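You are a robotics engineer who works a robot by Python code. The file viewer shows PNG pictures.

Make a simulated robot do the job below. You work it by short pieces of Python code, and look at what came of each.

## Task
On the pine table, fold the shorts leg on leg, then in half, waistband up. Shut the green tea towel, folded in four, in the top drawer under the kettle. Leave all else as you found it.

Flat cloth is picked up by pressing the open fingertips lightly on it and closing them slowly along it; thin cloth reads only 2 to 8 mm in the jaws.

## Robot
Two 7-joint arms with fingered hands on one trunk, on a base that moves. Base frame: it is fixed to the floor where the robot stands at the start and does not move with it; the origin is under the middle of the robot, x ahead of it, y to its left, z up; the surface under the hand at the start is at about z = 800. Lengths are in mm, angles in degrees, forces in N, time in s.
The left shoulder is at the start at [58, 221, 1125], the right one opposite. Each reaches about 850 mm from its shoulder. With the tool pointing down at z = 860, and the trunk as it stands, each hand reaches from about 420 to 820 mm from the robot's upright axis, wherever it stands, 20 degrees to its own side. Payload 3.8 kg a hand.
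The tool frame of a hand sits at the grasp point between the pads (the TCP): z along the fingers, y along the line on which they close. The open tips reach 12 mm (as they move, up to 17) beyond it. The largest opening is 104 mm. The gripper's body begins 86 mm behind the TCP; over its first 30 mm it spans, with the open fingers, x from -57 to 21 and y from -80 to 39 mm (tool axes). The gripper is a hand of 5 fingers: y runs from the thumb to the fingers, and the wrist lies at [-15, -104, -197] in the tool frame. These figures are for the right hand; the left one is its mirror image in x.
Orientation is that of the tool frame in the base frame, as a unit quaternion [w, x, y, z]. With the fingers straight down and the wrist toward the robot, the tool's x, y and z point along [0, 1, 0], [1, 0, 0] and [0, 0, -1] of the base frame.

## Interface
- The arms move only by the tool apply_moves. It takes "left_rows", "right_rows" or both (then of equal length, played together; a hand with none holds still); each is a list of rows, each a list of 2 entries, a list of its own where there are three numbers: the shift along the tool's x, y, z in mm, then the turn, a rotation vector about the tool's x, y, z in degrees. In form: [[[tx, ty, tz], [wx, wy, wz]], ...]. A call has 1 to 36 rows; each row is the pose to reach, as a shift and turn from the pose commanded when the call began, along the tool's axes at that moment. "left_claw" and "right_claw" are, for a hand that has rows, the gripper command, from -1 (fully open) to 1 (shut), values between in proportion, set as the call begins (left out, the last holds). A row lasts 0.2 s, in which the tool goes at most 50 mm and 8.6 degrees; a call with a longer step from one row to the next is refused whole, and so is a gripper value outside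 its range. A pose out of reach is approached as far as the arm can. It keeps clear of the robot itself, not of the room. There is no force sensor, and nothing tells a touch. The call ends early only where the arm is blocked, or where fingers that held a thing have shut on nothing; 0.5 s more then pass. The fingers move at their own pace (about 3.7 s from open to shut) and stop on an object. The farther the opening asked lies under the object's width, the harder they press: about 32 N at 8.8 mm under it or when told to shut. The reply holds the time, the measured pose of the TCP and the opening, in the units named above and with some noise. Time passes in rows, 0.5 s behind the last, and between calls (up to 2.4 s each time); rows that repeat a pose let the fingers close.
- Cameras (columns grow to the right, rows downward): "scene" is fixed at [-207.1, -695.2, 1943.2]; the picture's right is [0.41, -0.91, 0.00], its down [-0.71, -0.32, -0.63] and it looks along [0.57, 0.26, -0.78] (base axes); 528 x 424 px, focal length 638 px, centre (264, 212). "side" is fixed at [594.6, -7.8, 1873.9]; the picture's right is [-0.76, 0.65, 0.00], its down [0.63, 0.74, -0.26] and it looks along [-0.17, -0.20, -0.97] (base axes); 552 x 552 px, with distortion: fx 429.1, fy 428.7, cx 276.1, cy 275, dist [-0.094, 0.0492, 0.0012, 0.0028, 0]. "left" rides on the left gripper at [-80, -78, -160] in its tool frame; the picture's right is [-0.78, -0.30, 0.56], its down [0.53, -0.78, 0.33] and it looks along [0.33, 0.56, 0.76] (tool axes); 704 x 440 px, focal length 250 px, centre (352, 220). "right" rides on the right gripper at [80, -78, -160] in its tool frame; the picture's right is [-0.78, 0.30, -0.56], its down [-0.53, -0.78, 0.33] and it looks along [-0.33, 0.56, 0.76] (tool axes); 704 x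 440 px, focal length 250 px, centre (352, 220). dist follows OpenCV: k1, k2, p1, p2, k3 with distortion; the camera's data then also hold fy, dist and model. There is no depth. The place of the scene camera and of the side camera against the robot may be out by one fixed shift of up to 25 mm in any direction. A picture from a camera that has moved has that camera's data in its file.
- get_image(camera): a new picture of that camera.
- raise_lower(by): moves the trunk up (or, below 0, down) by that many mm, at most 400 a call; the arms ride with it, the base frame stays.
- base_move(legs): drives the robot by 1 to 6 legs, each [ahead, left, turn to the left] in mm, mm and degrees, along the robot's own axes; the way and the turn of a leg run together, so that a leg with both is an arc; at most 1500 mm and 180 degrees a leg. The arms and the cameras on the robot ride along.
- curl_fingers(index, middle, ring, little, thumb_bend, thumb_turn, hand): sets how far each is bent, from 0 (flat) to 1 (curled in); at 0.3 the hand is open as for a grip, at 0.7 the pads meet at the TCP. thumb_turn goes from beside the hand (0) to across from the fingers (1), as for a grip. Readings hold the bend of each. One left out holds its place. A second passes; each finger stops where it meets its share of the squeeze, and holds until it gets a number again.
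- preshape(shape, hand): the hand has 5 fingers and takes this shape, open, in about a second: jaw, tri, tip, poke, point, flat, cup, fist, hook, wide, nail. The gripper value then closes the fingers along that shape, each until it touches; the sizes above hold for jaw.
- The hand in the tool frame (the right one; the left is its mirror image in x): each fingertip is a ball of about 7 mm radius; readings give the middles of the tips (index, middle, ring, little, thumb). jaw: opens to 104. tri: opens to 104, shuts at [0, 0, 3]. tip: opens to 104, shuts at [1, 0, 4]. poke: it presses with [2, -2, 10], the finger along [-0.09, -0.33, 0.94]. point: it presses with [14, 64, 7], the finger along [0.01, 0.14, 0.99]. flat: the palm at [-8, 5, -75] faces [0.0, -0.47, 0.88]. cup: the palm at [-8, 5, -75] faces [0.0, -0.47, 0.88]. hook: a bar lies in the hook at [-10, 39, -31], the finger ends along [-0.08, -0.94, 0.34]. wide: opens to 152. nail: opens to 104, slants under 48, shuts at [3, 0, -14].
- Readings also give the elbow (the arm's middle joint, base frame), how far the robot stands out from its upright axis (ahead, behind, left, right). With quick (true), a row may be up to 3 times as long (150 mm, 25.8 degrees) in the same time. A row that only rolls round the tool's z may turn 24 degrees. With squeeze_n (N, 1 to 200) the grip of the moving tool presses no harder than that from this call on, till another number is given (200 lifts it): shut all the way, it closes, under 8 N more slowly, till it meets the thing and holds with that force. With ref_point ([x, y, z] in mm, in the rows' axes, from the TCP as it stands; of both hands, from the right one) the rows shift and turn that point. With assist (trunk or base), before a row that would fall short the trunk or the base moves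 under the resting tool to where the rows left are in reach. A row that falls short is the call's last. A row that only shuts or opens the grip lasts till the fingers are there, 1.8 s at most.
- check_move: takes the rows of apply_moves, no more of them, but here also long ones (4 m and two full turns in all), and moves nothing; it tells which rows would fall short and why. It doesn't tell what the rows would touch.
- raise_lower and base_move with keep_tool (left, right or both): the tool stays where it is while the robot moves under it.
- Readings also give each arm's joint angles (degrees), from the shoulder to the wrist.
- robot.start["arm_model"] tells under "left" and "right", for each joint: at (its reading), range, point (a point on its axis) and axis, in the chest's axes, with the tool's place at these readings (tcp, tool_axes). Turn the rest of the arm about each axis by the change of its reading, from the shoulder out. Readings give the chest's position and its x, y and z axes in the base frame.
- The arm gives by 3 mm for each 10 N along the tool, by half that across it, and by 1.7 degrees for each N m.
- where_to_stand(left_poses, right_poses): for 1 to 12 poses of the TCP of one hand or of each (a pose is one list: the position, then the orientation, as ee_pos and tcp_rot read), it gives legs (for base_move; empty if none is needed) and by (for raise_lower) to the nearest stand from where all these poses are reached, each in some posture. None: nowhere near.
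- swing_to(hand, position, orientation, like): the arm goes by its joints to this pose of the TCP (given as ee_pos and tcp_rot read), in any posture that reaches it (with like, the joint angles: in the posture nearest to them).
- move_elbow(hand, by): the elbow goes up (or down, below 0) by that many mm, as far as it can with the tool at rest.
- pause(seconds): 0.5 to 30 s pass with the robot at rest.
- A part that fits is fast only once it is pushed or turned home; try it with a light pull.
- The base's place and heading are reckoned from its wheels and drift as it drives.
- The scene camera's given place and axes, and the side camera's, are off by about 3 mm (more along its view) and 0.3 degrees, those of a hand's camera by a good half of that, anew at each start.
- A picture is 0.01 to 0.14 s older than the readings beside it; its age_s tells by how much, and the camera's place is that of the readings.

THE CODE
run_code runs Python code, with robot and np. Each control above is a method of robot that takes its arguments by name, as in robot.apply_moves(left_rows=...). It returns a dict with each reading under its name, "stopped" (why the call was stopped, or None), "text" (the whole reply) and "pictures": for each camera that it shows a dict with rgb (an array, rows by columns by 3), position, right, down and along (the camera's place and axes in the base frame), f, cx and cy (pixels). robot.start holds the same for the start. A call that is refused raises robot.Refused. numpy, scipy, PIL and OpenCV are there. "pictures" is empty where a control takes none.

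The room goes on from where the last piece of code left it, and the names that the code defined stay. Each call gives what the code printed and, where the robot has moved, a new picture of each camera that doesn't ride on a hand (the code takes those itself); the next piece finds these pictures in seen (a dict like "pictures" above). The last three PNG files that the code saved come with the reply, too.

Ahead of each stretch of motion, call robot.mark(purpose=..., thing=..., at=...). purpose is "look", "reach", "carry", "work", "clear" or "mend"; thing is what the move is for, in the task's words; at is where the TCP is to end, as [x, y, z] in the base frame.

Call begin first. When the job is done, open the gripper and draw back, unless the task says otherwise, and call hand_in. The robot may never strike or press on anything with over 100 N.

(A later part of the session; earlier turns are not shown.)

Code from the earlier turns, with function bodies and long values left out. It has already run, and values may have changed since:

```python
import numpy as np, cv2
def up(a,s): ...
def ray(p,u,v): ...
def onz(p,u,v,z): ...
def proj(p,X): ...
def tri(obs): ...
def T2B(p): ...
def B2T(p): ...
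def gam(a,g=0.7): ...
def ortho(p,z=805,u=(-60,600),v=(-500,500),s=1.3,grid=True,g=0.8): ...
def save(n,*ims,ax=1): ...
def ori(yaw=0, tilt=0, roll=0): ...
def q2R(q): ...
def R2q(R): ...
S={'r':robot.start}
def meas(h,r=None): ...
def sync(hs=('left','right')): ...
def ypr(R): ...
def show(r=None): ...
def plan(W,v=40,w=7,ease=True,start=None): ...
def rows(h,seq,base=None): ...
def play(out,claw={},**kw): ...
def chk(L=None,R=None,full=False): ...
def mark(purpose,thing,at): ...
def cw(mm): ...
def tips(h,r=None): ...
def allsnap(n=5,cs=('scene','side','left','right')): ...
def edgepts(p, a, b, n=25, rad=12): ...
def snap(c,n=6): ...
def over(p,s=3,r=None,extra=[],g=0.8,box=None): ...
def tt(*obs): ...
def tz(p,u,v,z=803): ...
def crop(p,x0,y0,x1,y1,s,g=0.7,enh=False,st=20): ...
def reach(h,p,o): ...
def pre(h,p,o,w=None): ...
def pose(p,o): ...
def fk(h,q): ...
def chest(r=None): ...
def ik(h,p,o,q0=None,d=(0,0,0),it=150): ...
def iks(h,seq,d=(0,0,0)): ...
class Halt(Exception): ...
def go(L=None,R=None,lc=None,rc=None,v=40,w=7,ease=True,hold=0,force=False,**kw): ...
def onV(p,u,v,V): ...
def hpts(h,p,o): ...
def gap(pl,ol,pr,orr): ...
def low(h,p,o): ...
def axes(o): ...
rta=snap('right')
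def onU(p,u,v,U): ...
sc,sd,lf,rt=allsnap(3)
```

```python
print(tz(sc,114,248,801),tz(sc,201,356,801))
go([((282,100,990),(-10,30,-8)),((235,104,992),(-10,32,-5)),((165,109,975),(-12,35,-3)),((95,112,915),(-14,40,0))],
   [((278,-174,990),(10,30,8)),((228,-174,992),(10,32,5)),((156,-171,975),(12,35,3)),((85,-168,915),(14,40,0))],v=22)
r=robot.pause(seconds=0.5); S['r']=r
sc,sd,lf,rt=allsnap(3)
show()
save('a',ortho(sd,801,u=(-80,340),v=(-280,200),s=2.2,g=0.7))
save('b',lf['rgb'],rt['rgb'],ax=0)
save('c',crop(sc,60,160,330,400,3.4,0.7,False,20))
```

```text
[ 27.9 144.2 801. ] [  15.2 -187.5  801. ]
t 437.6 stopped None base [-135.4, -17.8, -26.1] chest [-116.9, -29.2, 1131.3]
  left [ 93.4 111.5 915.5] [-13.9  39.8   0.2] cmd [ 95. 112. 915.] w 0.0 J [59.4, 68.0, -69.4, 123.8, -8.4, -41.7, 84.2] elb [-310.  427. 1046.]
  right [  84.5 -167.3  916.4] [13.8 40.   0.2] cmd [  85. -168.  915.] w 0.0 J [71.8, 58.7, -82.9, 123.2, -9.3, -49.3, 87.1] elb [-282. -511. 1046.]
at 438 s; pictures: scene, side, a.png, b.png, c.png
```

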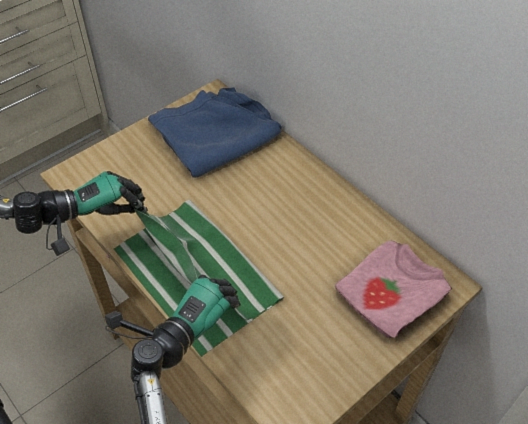

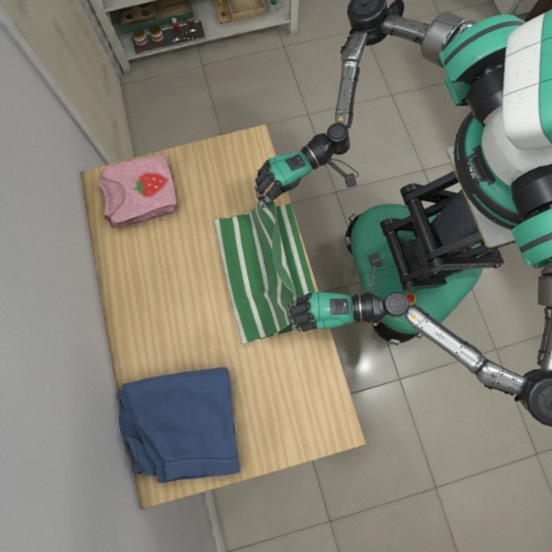

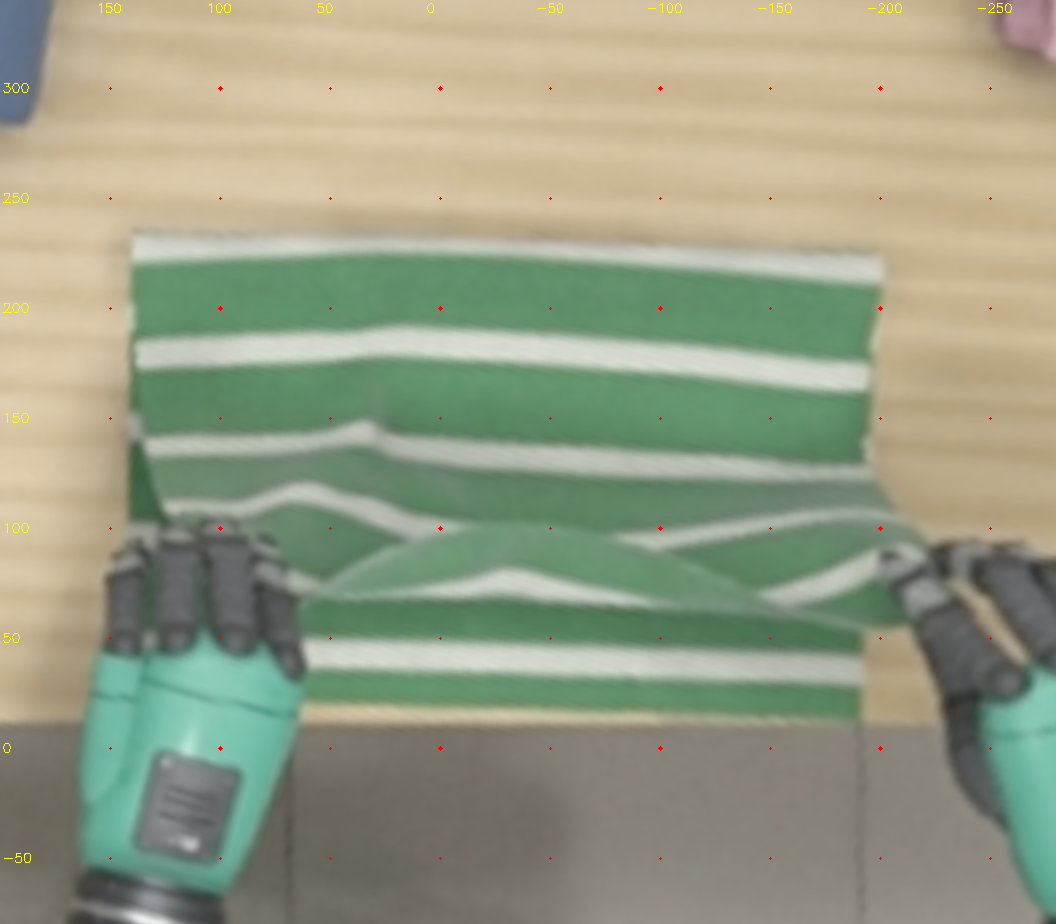

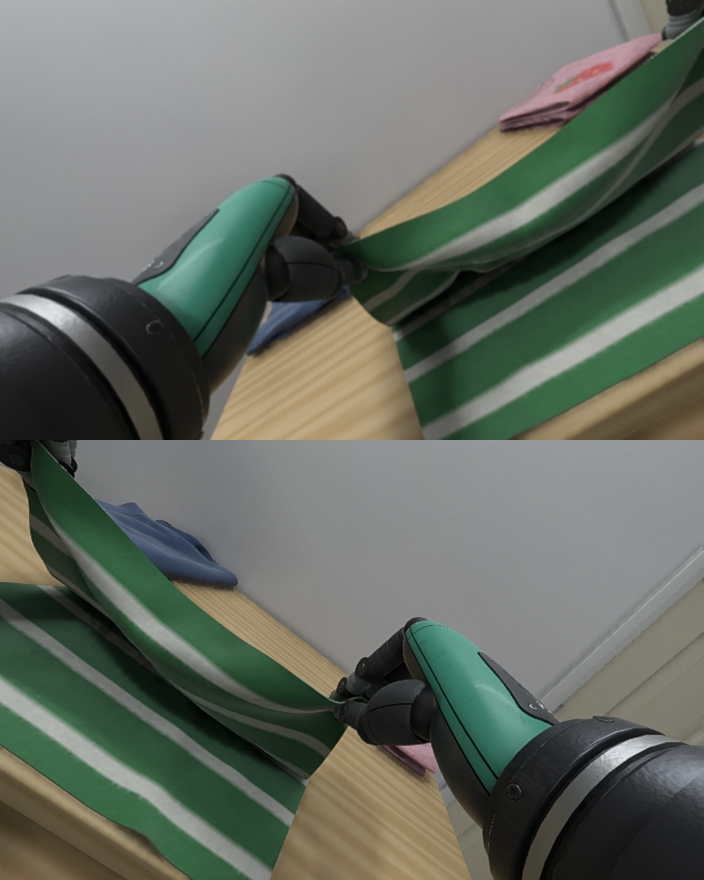

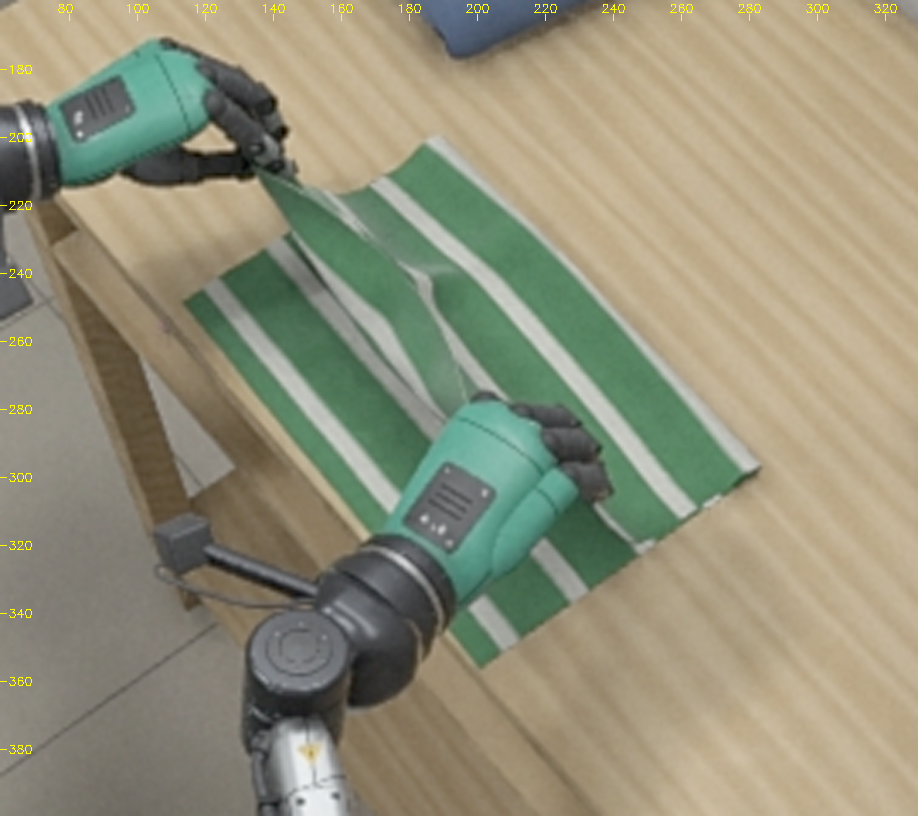

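```python
mark('mend','fold the green tea towel in half',(48,-28,822))
go([((175,114,975),(-12,35,0)),((262,115,1008),(-10,30,0)),((290,115,972),(-10,30,0)),((225,116,965),(-10,32,0)),((165,117,925),(-12,36,0)),((105,118,875),(-14,40,0))],
   [((165,-170,975),(12,35,0)),((252,-170,1008),(10,30,0)),((280,-170,972),(10,30,0)),((215,-170,965),(10,32,0)),((155,-169,925),(12,36,0)),((95,-168,875),(14,40,0))],v=24)
r=robot.pause(seconds=0.5); S['r']=r
sc,sd,lf,rt=allsnap(3)
show()
save('a',ortho(sd,803,u=(-80,340),v=(-280,200),s=2.2,g=0.7))
save('b',lf['rgb'],rt['rgb'],ax=0)
save('c',crop(sc,60,160,330,400,3.4,0.7,False,20))
```

```text
STOPPED stopped in row 12 (right hand): the arm was blocked; the commanded pose is now the measured one
t 440.6 stopped stopped in row 12 (right hand): the arm was blocked; the commanded pose is now the measured one base [-135.4, -17.8, -26.1] chest [-116.5, -29.7, 1132.4]
  left [285.7 114.1 972.6] [-10.2  29.9  -0.1] cmd [285.7 114.1 972.6] w 0.0 J [85.1, 39.1, -73.1, 74.7, 37.3, -36.3, 44.1] elb [-184.  326. 1074.]
  right [ 276.6 -169.6  973.4] [10.  29.7  0.4] cmd [ 276.6 -169.6  973.4] w 0.0 J [92.2, 31.8, -84.2, 73.6, 34.5, -37.3, 55.6] elb [-177. -407. 1096.]
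Traceback (most recent call last):
  File "code139", line 2, in <module>
    go([((175,114,975),(-12,35,0)),((262,115,1008),(-10,30,0)),((290,115,972),(-10,30,0)),((225,116,965),(-10,32,0)),((165,117,925),(-12,36,0)),((105,118,875),(-14,40,0))],
    ~~^^^^^^^^^^^^^^^^^^^^^^^^^^^^^^^^^^^^^^^^^^^^^^^^^^^^^^^^^^^^^^^^^^^^^^^^^^^^^^^^^^^^^^^^^^^^^^^^^^^^^^^^^^^^^^^^^^^^^^^^^^^^^^^^^^^^^^^^^^^^^^^^^^^^^^^^^^^^^^^^^^^^^^
  File "code69", line 18, in go
    sync(list(out)); show(); raise Halt('stopped or short')
                             ^^^^^^^^^^^^^^^^^^^^^^^^^^^^^^
Halt: stopped or short
at 441 s; pictures: scene, side
```

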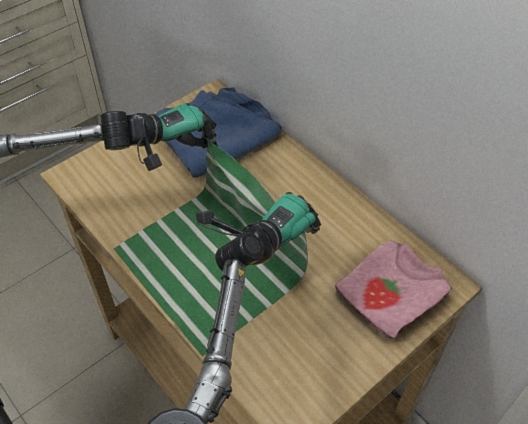

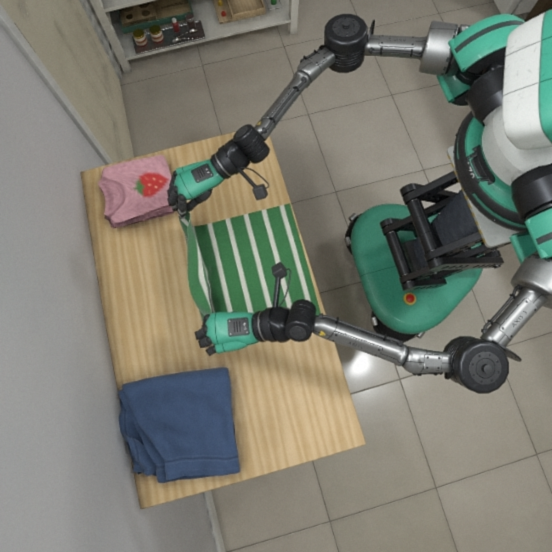

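```python
sc,sd,lf,rt=allsnap(3)
print(S['r']['text'][:600])
save('a',ortho(sd,803,u=(-80,380),v=(-300,200),s=2,g=0.7))
save('b',lf['rgb'],rt['rgb'],ax=0)
```

```text
t: 440.6
left_ee_pos: [638.7, -194.7, 972.6]
left_tcp_rot: [0.229, 0.857, 0.447, 0.119]
left_grip_width: 0.0
left_shape: jaw
left_bend: [0.7, 0.71, 0.72, 0.72, 0.7, 1.0]
left_fingertips: [[-7.6, 3.0, 4.2], [12.4, 0.8, 3.7], [28.4, 0.8, 0.0], [42.5, 1.6, -11.7], [2.9, -1.8, 2.9]]
left_joint angles: [85.1, 39.1, -73.1, 74.7, 37.3, -36.3, 44.1]
left_elbow: [300.2, 193.9, 1074.1]
right_ee_pos: [511.9, -448.7, 973.4]
right_tcp_rot: [0.201, 0.765, 0.591, 0.159]
right_grip_width: 0.0
right_shape: jaw
right_bend: [0.7, 0.71, 0.72, 0.72, 0.7, 1.0]
right_fingertips: [[6.9, 2.6, 4.3], [-12.1, 0.6, 4.9],
at 445 s; pictures: a.png, b.png
```

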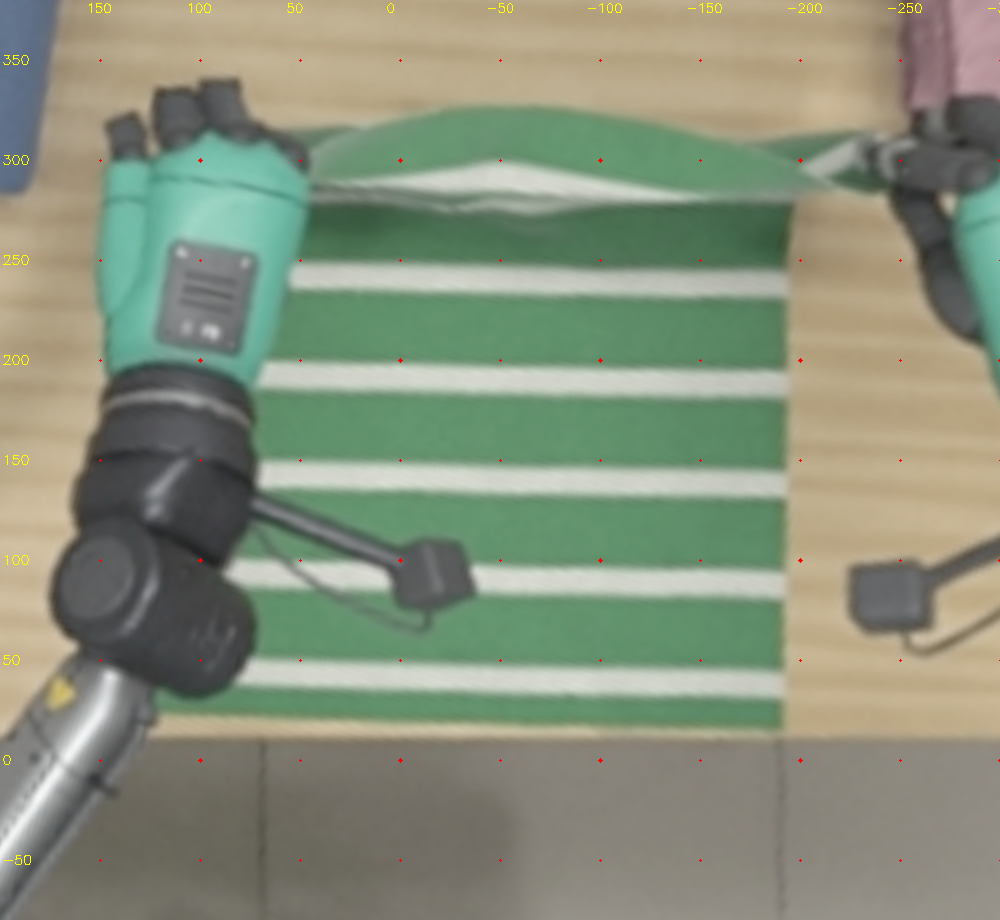

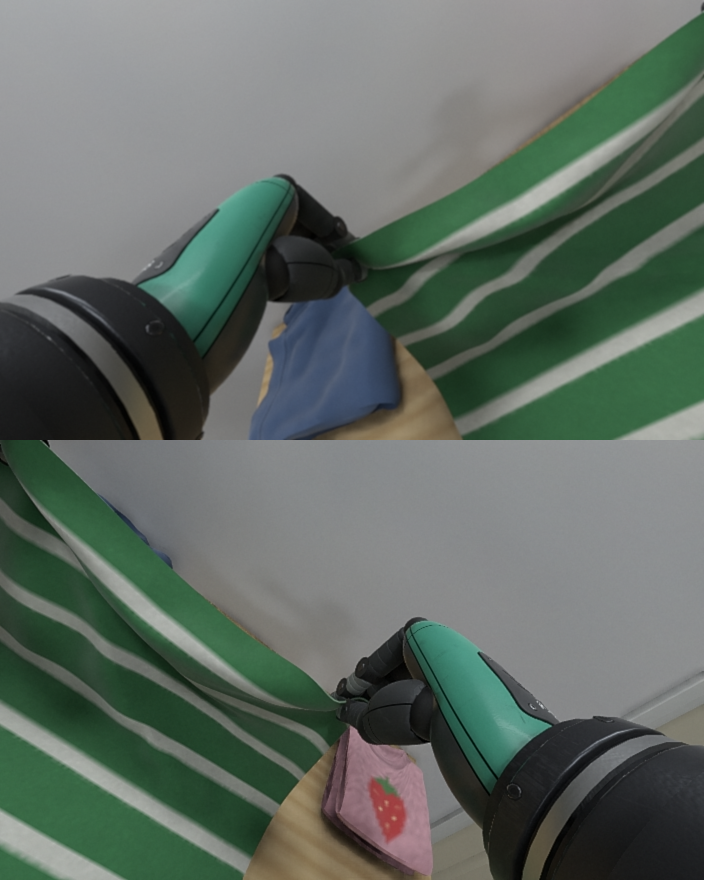

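```python
mark('work','fold the green tea towel in half',(48,-28,822))
go([((228,116,968),(-10,32,0)),((168,117,928),(-12,36,0)),((108,118,878),(-14,40,0))],
   [((218,-170,968),(10,32,0)),((158,-169,928),(12,36,0)),((98,-168,878),(14,40,0))],v=22)
sc,sd,lf,rt=allsnap(3)
show()
save('a',ortho(sd,803,u=(-80,340),v=(-280,200),s=2.2,g=0.7))
save('b',lf['rgb'],rt['rgb'],ax=0)
save('c',crop(sc,60,160,330,400,3.4,0.7,False,20))
```

```text
t 448.3 stopped None base [-135.4, -17.8, -26.1] chest [-117.0, -29.2, 1132.0]
  left [107.3 118.3 878.7] [-13.9  39.9  -0.1] cmd [108. 118. 878.] w 0.0 J [50.1, 64.3, -63.5, 117.4, -14.9, -36.9, 85.5] elb [-313.  418. 1020.]
  right [  96.7 -167.5  877.7] [14.1 39.9  0.1] cmd [  98. -168.  878.] w 0.0 J [65.7, 55.6, -81.4, 117.1, -15.9, -46.1, 89.4] elb [-281. -501. 1024.]
at 448 s; pictures: scene, side, a.png, b.png, c.png
```

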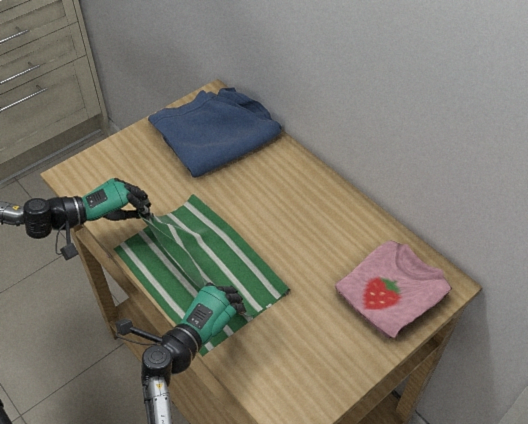

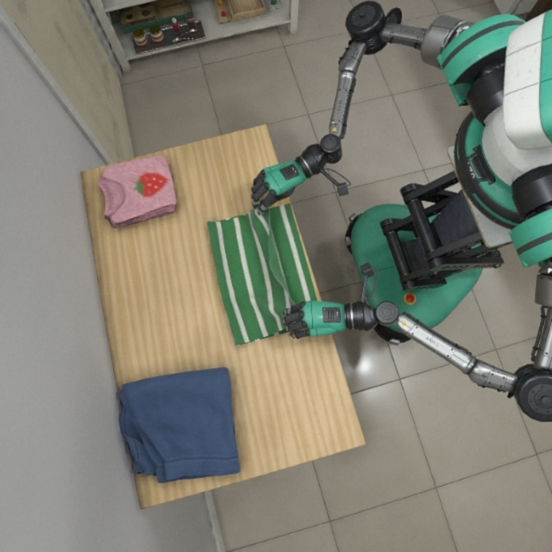

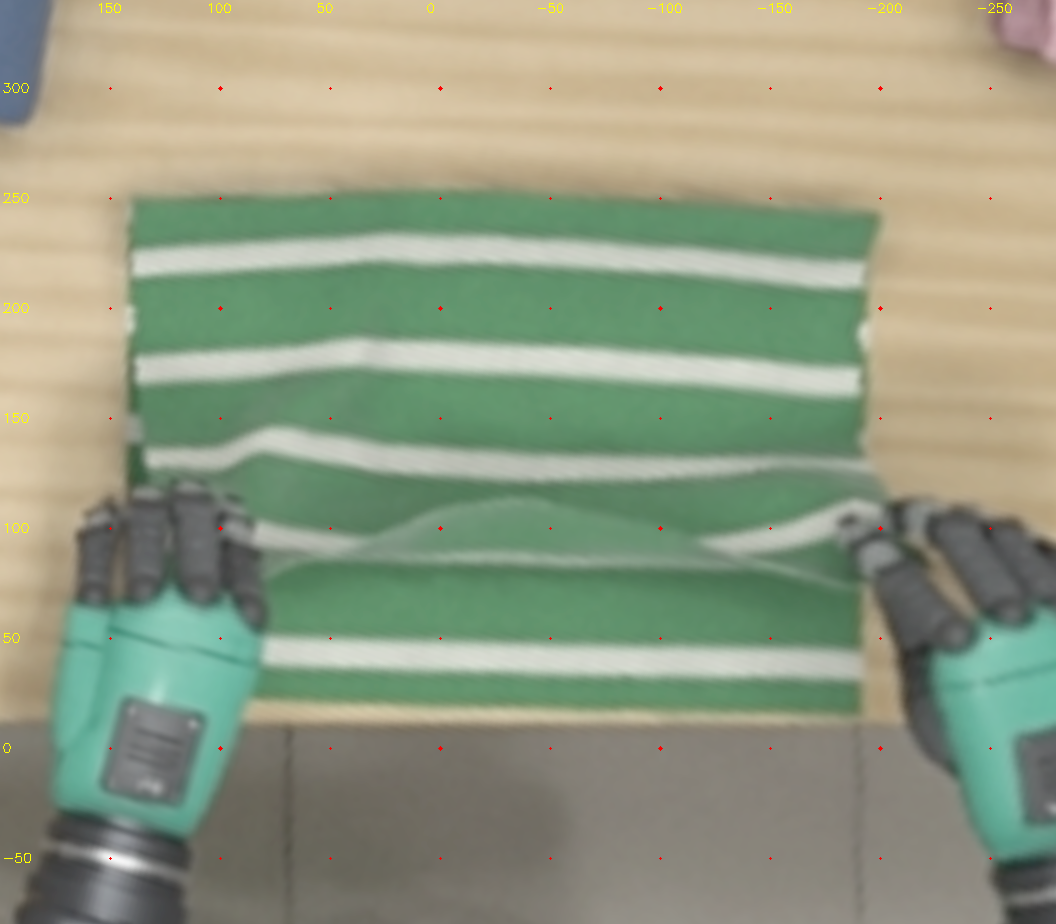

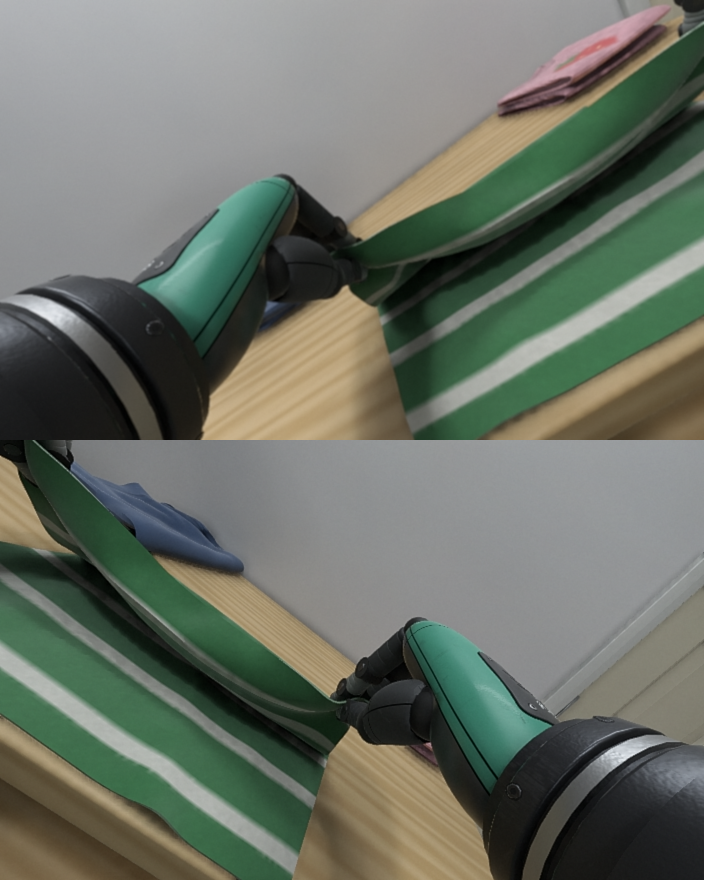

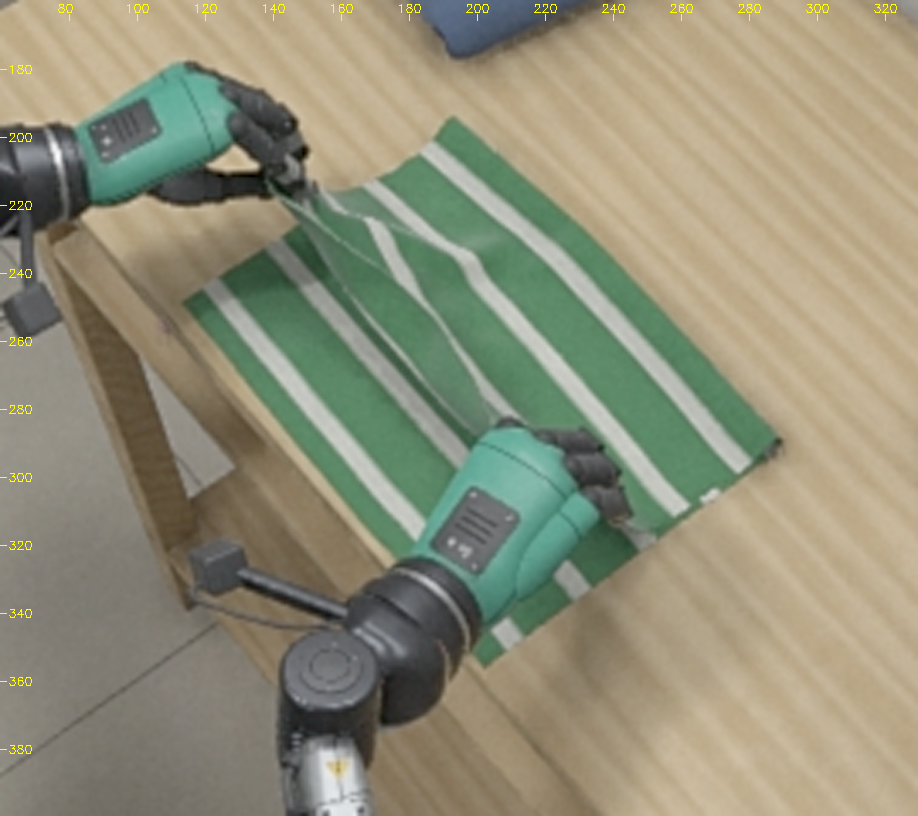

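```python
go([((68,119,836),(-14,40,0)),((58,119,812.5),(-14,38,0))],[((61,-169,836),(14,40,0)),((52,-169,815),(14,38,0))],v=18)
show()
sda=snap('side',2)
go([((24,119,812.5),(-14,38,0))],[((22,-169,815),(14,38,0))],v=10)
sc,sd,lf,rt=allsnap(3)
show()
save('a',ortho(sda,803,u=(-80,300),v=(-260,200),s=1.6,g=0.7),ortho(sd,803,u=(-80,300),v=(-260,200),s=1.6,g=0.7))
save('b',lf['rgb'],rt['rgb'],ax=0)
```

```text
t 449.9 stopped None base [-135.3, -17.8, -26.1] chest [-117.3, -28.7, 1133.1]
  left [ 56.8 119.2 813.4] [-13.8  37.9  -0.2] cmd [ 58.  119.  812.5] w 0.0 J [40.2, 66.0, -65.9, 119.4, -30.3, -38.9, 96.6] elb [-337.  423. 1010.]
  right [  51.5 -168.3  815.2] [14.3 38.3 -0.2] cmd [  52. -169.  815.] w 0.0 J [57.3, 56.6, -84.5, 118.4, -28.3, -48.2, 96.5] elb [-302. -503. 1005.]
t 451.9 stopped None base [-135.4, -17.8, -26.1] chest [-117.4, -28.7, 1133.1]
  left [ 23.3 119.7 813.1] [-13.8  37.9  -0.2] cmd [ 24.  119.  812.5] w 0.0 J [35.9, 69.8, -65.6, 125.2, -34.3, -42.0, 99.3] elb [-354.  433. 1019.]
  right [  21.5 -168.6  815. ] [14.4 38.3 -0.2] cmd [  22. -169.  815.] w 0.0 J [54.3, 59.4, -84.7, 123.7, -31.1, -51.0, 96.9] elb [-316. -512. 1006.]
at 452 s; pictures: scene, side, a.png, b.png
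```

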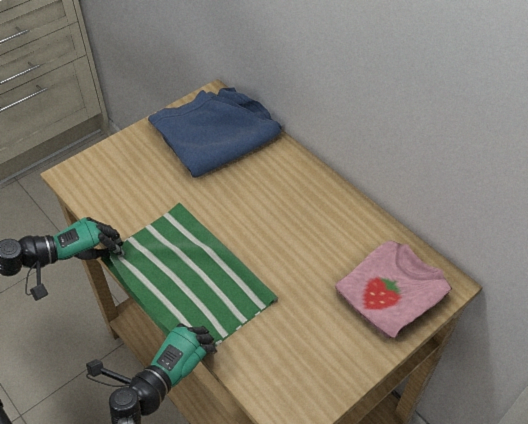

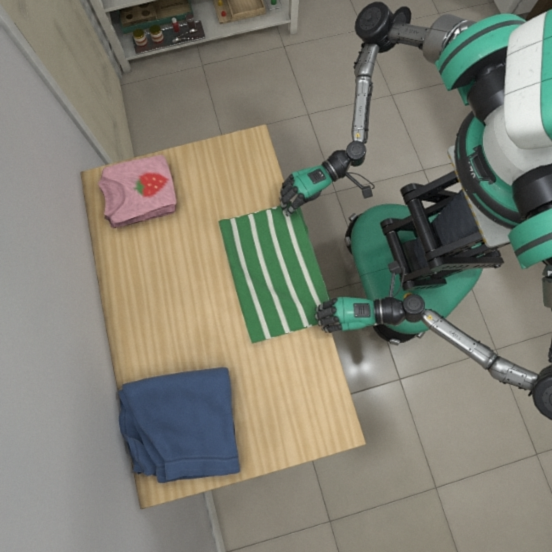

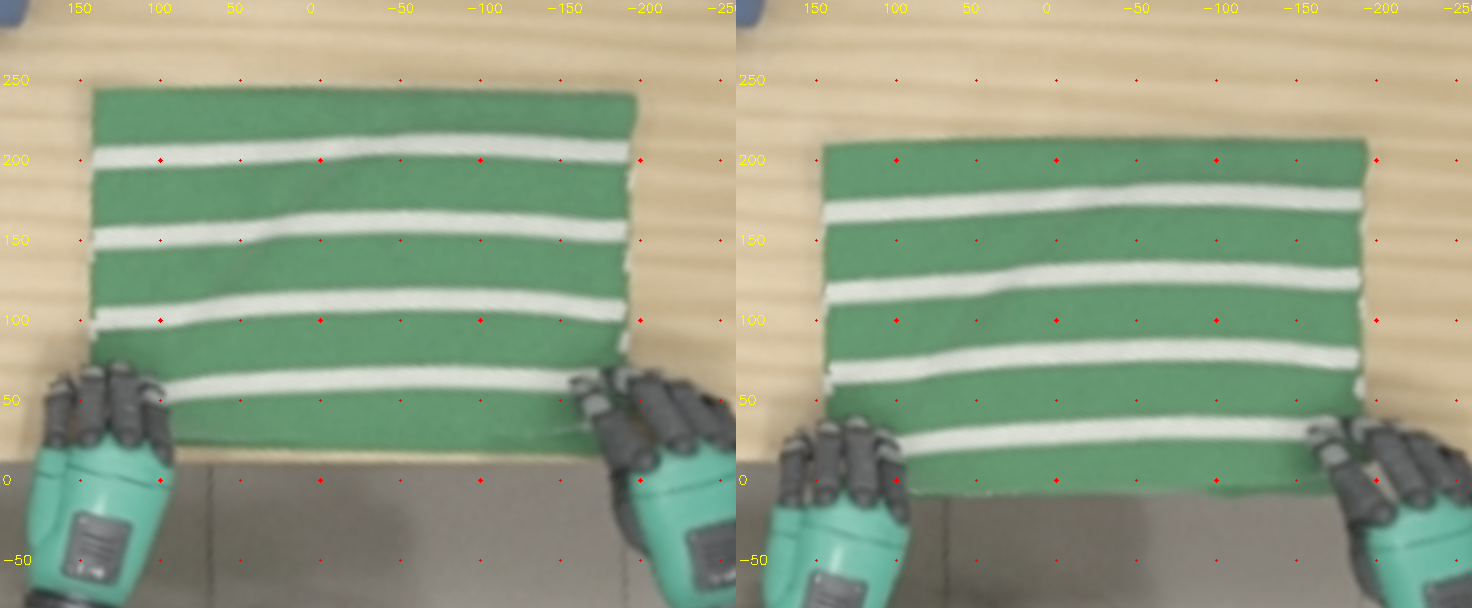

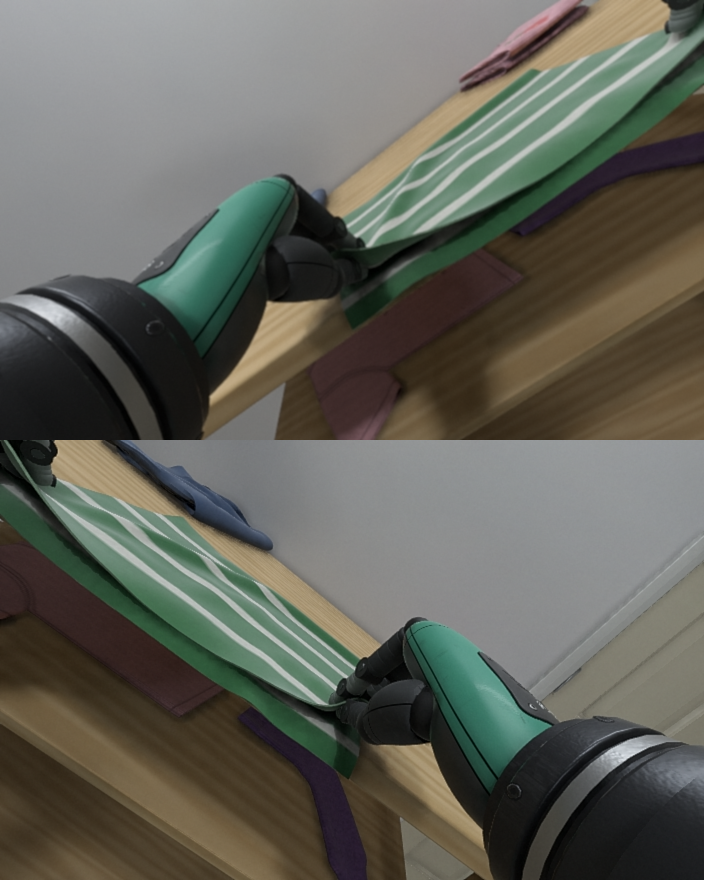

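```python
go([((17,119,812.5),(-14,38,0))],[((15.5,-169,815),(14,38,0))],v=7,ease=False)
mark('clear','green tea towel',(-30,-30,870))
go([((15,119,824),(-14,38,0))],[((14,-169,826),(14,38,0))],lc=cw(28),rc=cw(28),v=2.3,ease=False,hold=1)
go([((-22,127,850),(-20,40,0)),((-20,60,885),(-40,45,0))],[((-22,-178,852),(20,38,0)),((40,-215,905),(35,30,0))],v=25)
sc,sd,lf,rt=allsnap(4)
show()
save('a',ortho(sd,803,u=(-80,300),v=(-260,200),s=2,g=0.7))
save('b',lf['rgb'],rt['rgb'],ax=0)
save('c',crop(rta,170,250,380,440,4,0.7,False,20),crop(sc,0,0,130,190,4,0.6,False,20))
```

```text
t 456.7 stopped None base [-135.4, -17.8, -26.1] chest [-117.4, -28.6, 1133.1]
  left [-20.3  61.2 886. ] [-40.1  45.1  -0.1] cmd [-20.  60. 885.] w 29.3 J [34.5, 78.8, -58.5, 131.4, -59.6, -17.0, 122.3] elb [-372.  450. 1060.]
  right [  39.2 -214.3  905.4] [35.2 30.2 -0.1] cmd [  40. -215.  905.] w 30.1 J [83.9, 75.7, -92.0, 122.7, 31.6, -15.8, 49.4] elb [-345. -550. 1099.]
at 457 s; pictures: scene, side, a.png, b.png, c.png
```

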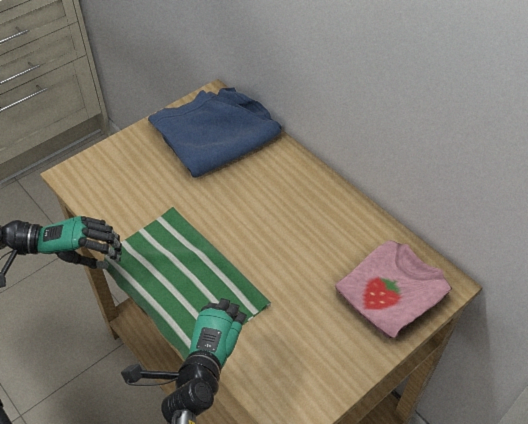

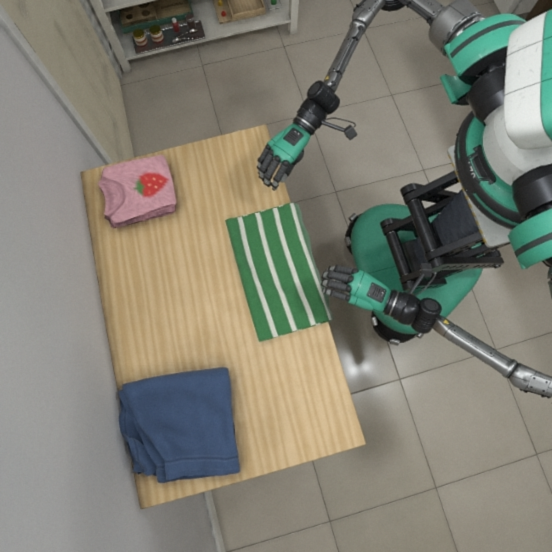

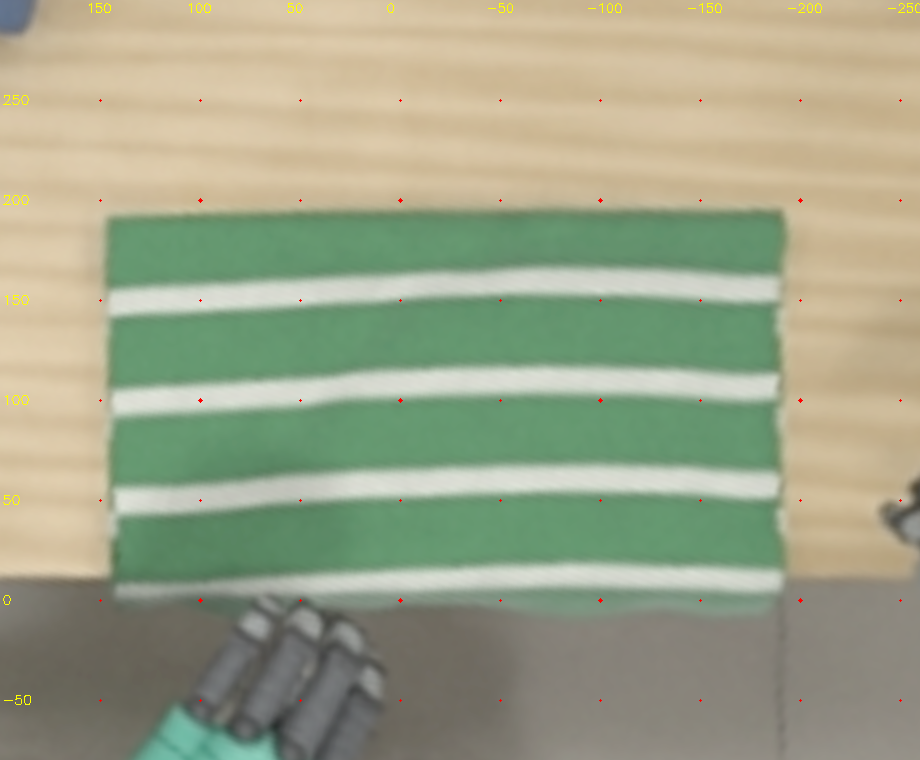

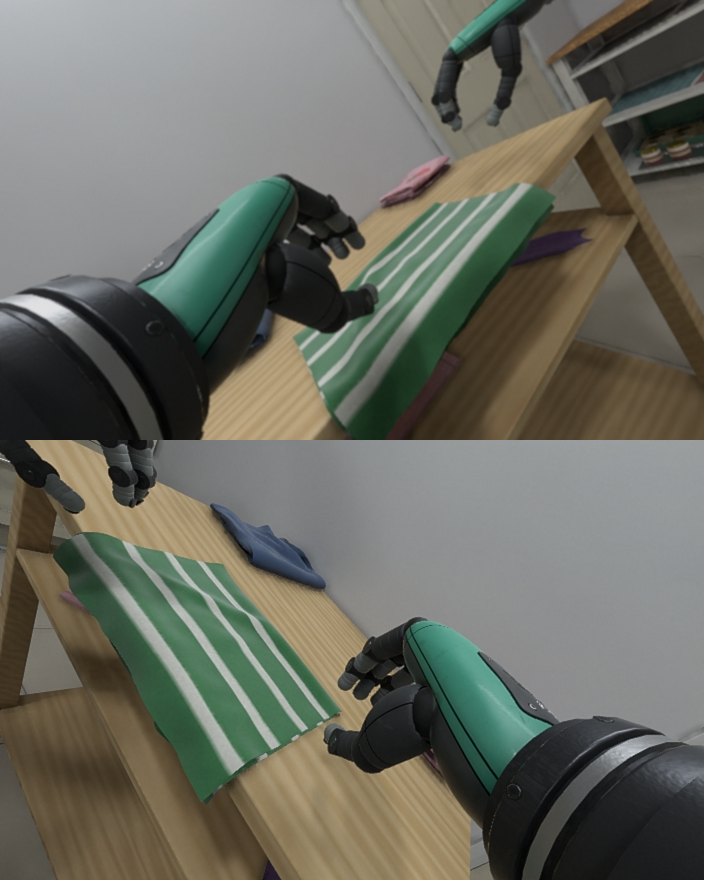

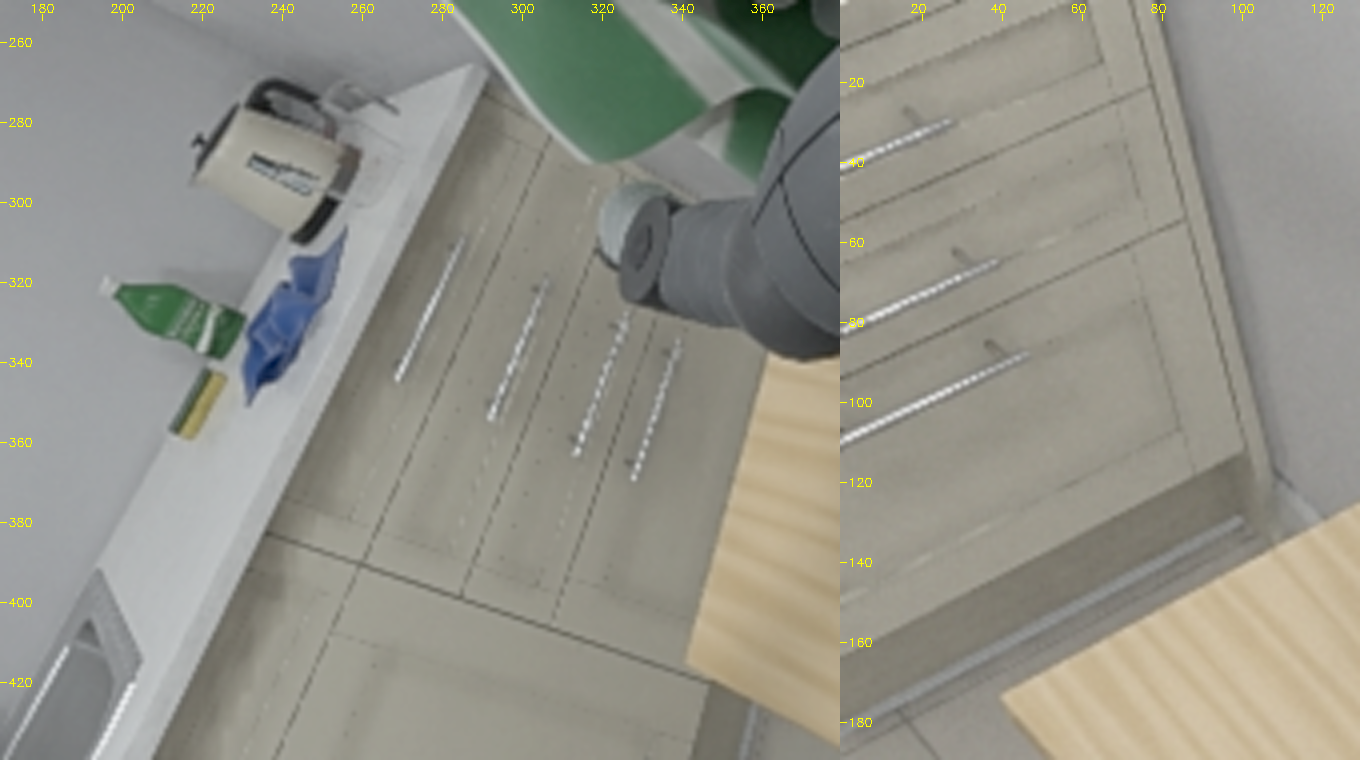

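```python
for a,b in [((306,319),(28.5,30)),((326,328),(39.5,65)),((339.5,335),(47,88))]:
    print(tt((rta,*a),(sc,*b)))
for V in (1180,1200,1220):
    print(V,[onV(rta,*uv,V).round(0) for uv in [(285,309),(268.5,345),(339.5,335),(327.5,369.5)]])
for V in (1215,1235,1255):
    print(V,[onV(rta,*uv,V).round(0) for uv in [(291,273),(236,383),(260,391),(307,284),(346,420),(288,265)]], onV(sc,100,113,V).round(0),onV(sc,77,21,V).round(0))
save('a',crop(rt,150,240,360,400,5,0.7,False,20))
save('b',crop(lf,400,160,580,300,5,0.7,False,20))
```

```text
(array([ 344.6, 1206.8,  663.5]), [8.1, 8.1])
(array([ 354.5, 1241.9,  494.7]), [10.5, 10.5])
(array([ 360. , 1268.5,  367.4]), [8.8, 8.8])
1180 [array([ 345., 1180.,  822.]), array([ 153., 1180.,  822.]), array([ 349., 1180.,  428.]), array([ 155., 1180.,  435.])]
1200 [array([ 349., 1200.,  815.]), array([ 154., 1200.,  815.]), array([ 353., 1200.,  416.]), array([ 156., 1200.,  423.])]
1220 [array([ 352., 1220.,  808.]), array([ 155., 1220.,  808.]), array([ 357., 1220.,  403.]), array([ 157., 1220.,  410.])]
1215 [array([ 550., 1215.,  872.]), array([ -41., 1215.,  878.]), array([ -41., 1215.,  749.]), array([ 539., 1215.,  747.]), array([ -39., 1215.,  190.]), array([ 584., 1215.,  911.])] [ 510. 1215.  179.] [ 516. 1215.  611.]
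1235 [array([ 557., 1235.,  865.]), array([ -43., 1235.,  872.]), array([ -42., 1235.,  742.]), array([ 546., 1235.,  739.]), array([ -41., 1235.,  175.]), array([ 591., 1235.,  905.])] [ 519. 1235.  160.] [ 524. 1235.  597.]
1255 [array([ 564., 1255.,  859.]), array([ -44., 1255.,  866.]), array([ -43., 1255.,  734.]), array([ 552., 1255.,  731.]), array([ -42., 1255.,  159.]), array([ 599., 1255.,  900.])] [ 527. 1255.  142.] [ 532. 1255.  583.]
at 457 s; pictures: a.png, b.png
```

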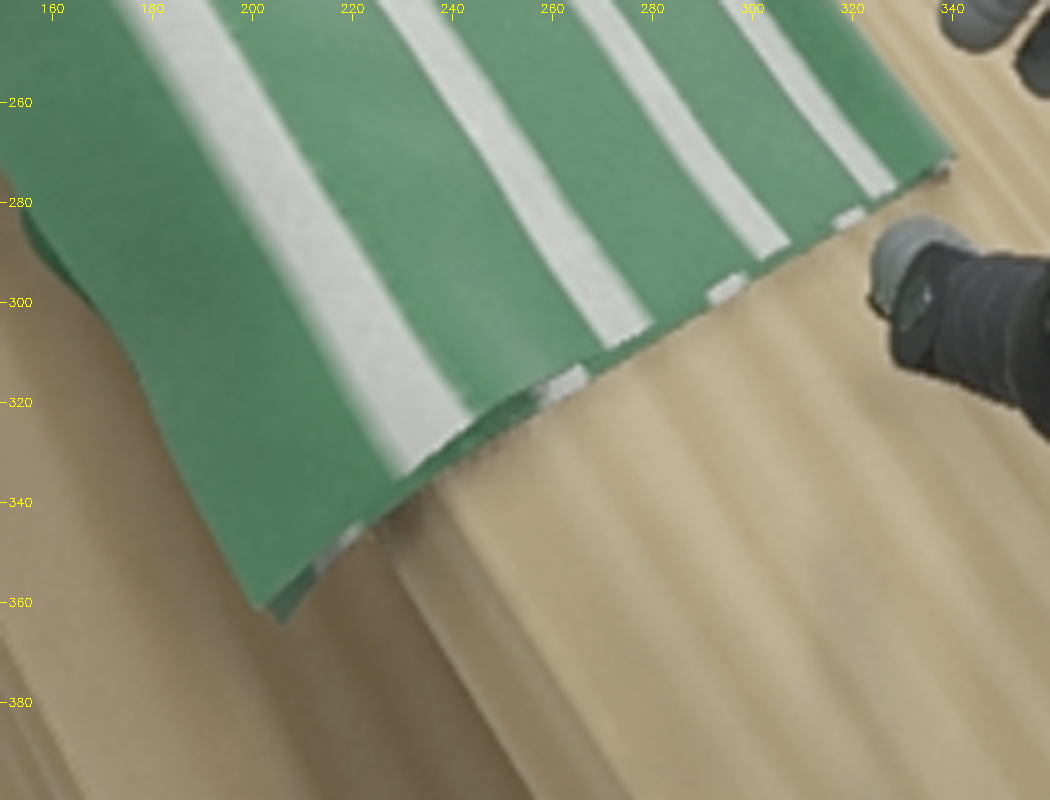

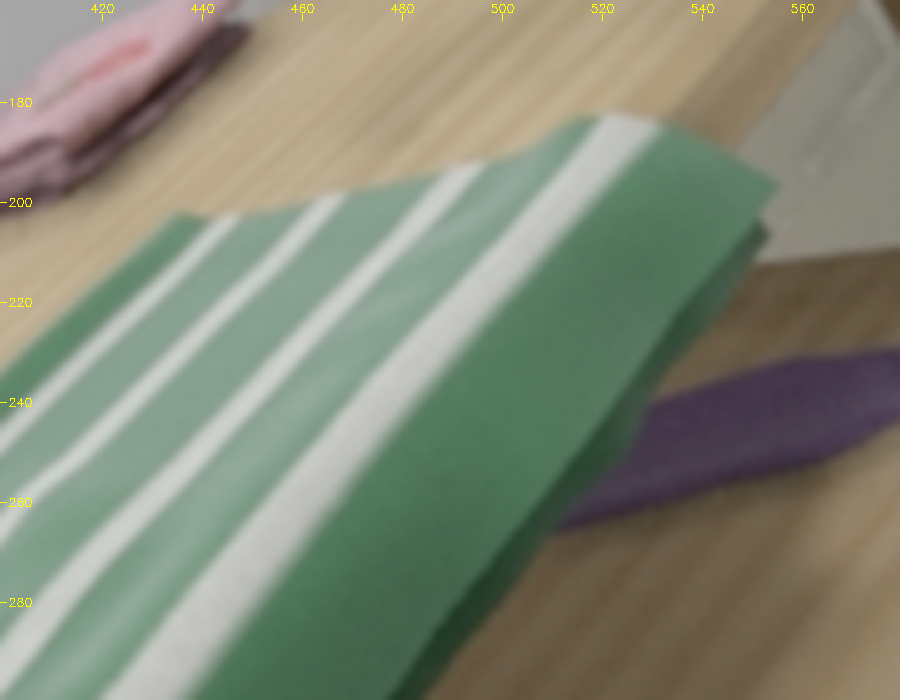

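```python
print('top corner',tt((rt,201.5,361),(lf,555,197)),'low corner',tt((rt,206,364),(lf,553.5,207)))
print('stripe',tt((rt,229.5,335),(lf,533,185)),tt((rt,244.5,323),(lf,520,183)))
print('table edge',tz(rt,237,336,800),tz(rt,276,400,800),'far corner',tz(rt,341,271,806),tz(rt,338,276,801),tz(rt,297,298,801))
print('top corner rt/sc',tt((rt,201.5,361),(sd,297,202)))
def chkik(h,seq,d=(0,0,0)):
    for p,o in seq:
        q=ik(h,p,o,d=d); print(h,p,o,q[0],q[1],q[2],q[3])
chkik('left',[((-2,-172,792),(-32,80,0)),((-12,-172,815),(-32,70,0)),((-12,-25,925),(20,25,-60)),((-12,120,835),(55,-10,-90))])
chkik('right',[((180,-184,812),(62,1,0)),((178,-25,930),(55,5,0)),((178,110,840),(45,12,0))])
chkik('right',[((178,110,840),(62,0,0))],d=(0,120,0))
chkik('left',[((-12,120,835),(55,-10,-90))],d=(0,120,0))
```

```text
top corner (array([  -7.8, -192.1,  771.5]), [0.9, 0.9]) low corner (array([   1.5, -193.9,  756.5]), [0.6, 0.6])
stripe (array([   6.9, -190.7,  795.2]), [0.3, 0.3]) (array([  19.1, -189.8,  802.6]), [0.7, 0.7])
table edge [   8.2 -195.7  800. ] [   6.2 -254.1  800. ] far corner [ 186.4 -196.4  806. ] [ 179.6 -199.4  801. ] [  88.2 -195.3  801. ]
top corner rt/sc (array([ -11.6, -195.7,  780.6]), [2.4, 2.4])
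left (-2, -172, 792) (-32, 80, 0) [  43.   17.  -91.   77. -102.  -67.  138.] 0.0 0.0 [-268.  224.  886.]
left (-12, -172, 815) (-32, 70, 0) [ 36.  23. -80.  94. -94. -50. 123.] 0.0 0.0 [-295.  256.  879.]
left (-12, -25, 925) (20, 25, -60) [  3.  32. -28. 135. -15. -33.  90.] 0.0 0.0 [-428.  315.  872.]
left (-12, 120, 835) (55, -10, -90) [-24.  -6.  -1. 123.  -7.  -6. 100.] 0.0 0.0 [-562.  142.  868.]
right (180, -184, 812) (62, 1, 0) [ 74.  22. -57.  48.  86. -64. -51.] 0.0 0.0 [-177. -363. 1023.]
right (178, -25, 930) (55, 5, 0) [ 86.  12. -66.  57.  80. -59. -19.] 0.0 0.0 [-151. -314. 1073.]
right (178, 110, 840) (45, 12, 0) [ 81.  -7. -75.  42.  65. -38.   1.] 0.0 0.0 [-161. -216. 1042.]
right (178, 110, 840) (62, 0, 0) [ 82.   1. -66.  36.  82. -59. -37.] 0.0 0.0 [-153. -135. 1053.]
left (-12, 120, 835) (55, -10, -90) [-18.  -2. -23. 117. -83. -24. 169.] 0.0 0.0 [-539.  270.  856.]
at 457 s; pictures: none, as the robot has not moved
```

```python
mark('reach','right corners of the doubled tea towel',(175,-181,812))
go([((-55,-40,860),(-36,55,0)),((-62,-140,815),(-33,70,0)),((-60,-150,808),(-32,72,0))],[((120,-200,885),(44,14,0)),((172,-183,842),(50,3,0)),((175,-181,820),(50,1,0))],lc=cw(58),rc=cw(50),v=28)
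sc,sd,lf,rt=allsnap(4)
show()
save('a',over(rt,4,box=(220,170,440,380)))
save('b',over(lf,3,box=(260,120,600,400)))
print(np.array([B2T(t) for t in tips('right')]).round(1))
```

```text
t 459.4 stopped None base [-135.4, -17.8, -26.1] chest [-117.1, -28.9, 1132.0]
  left [ -60.6 -148.9  809.5] [-31.2  72.2  -1. ] cmd [ -60. -150.  808.] w 57.0 J [28.3, 28.4, -79.3, 100.3, -102.1, -53.2, 124.2] elb [-331.  280.  871.]
  right [ 174.6 -179.7  820.6] [50.3  1.3 -0.1] cmd [ 175. -181.  820.] w 50.4 J [97.5, 30.5, -107.4, 62.0, 117.8, -38.3, -33.0] elb [-174. -402. 1108.]
[[ 190.3 -152.2  817.2]
 [ 203.3 -162.5  817.7]
 [ 216.8 -172.7  821.8]
 [ 229.7 -181.3  833.8]
 [ 153.6 -204.5  817. ]]
at 459 s; pictures: scene, side, a.png, b.png
```

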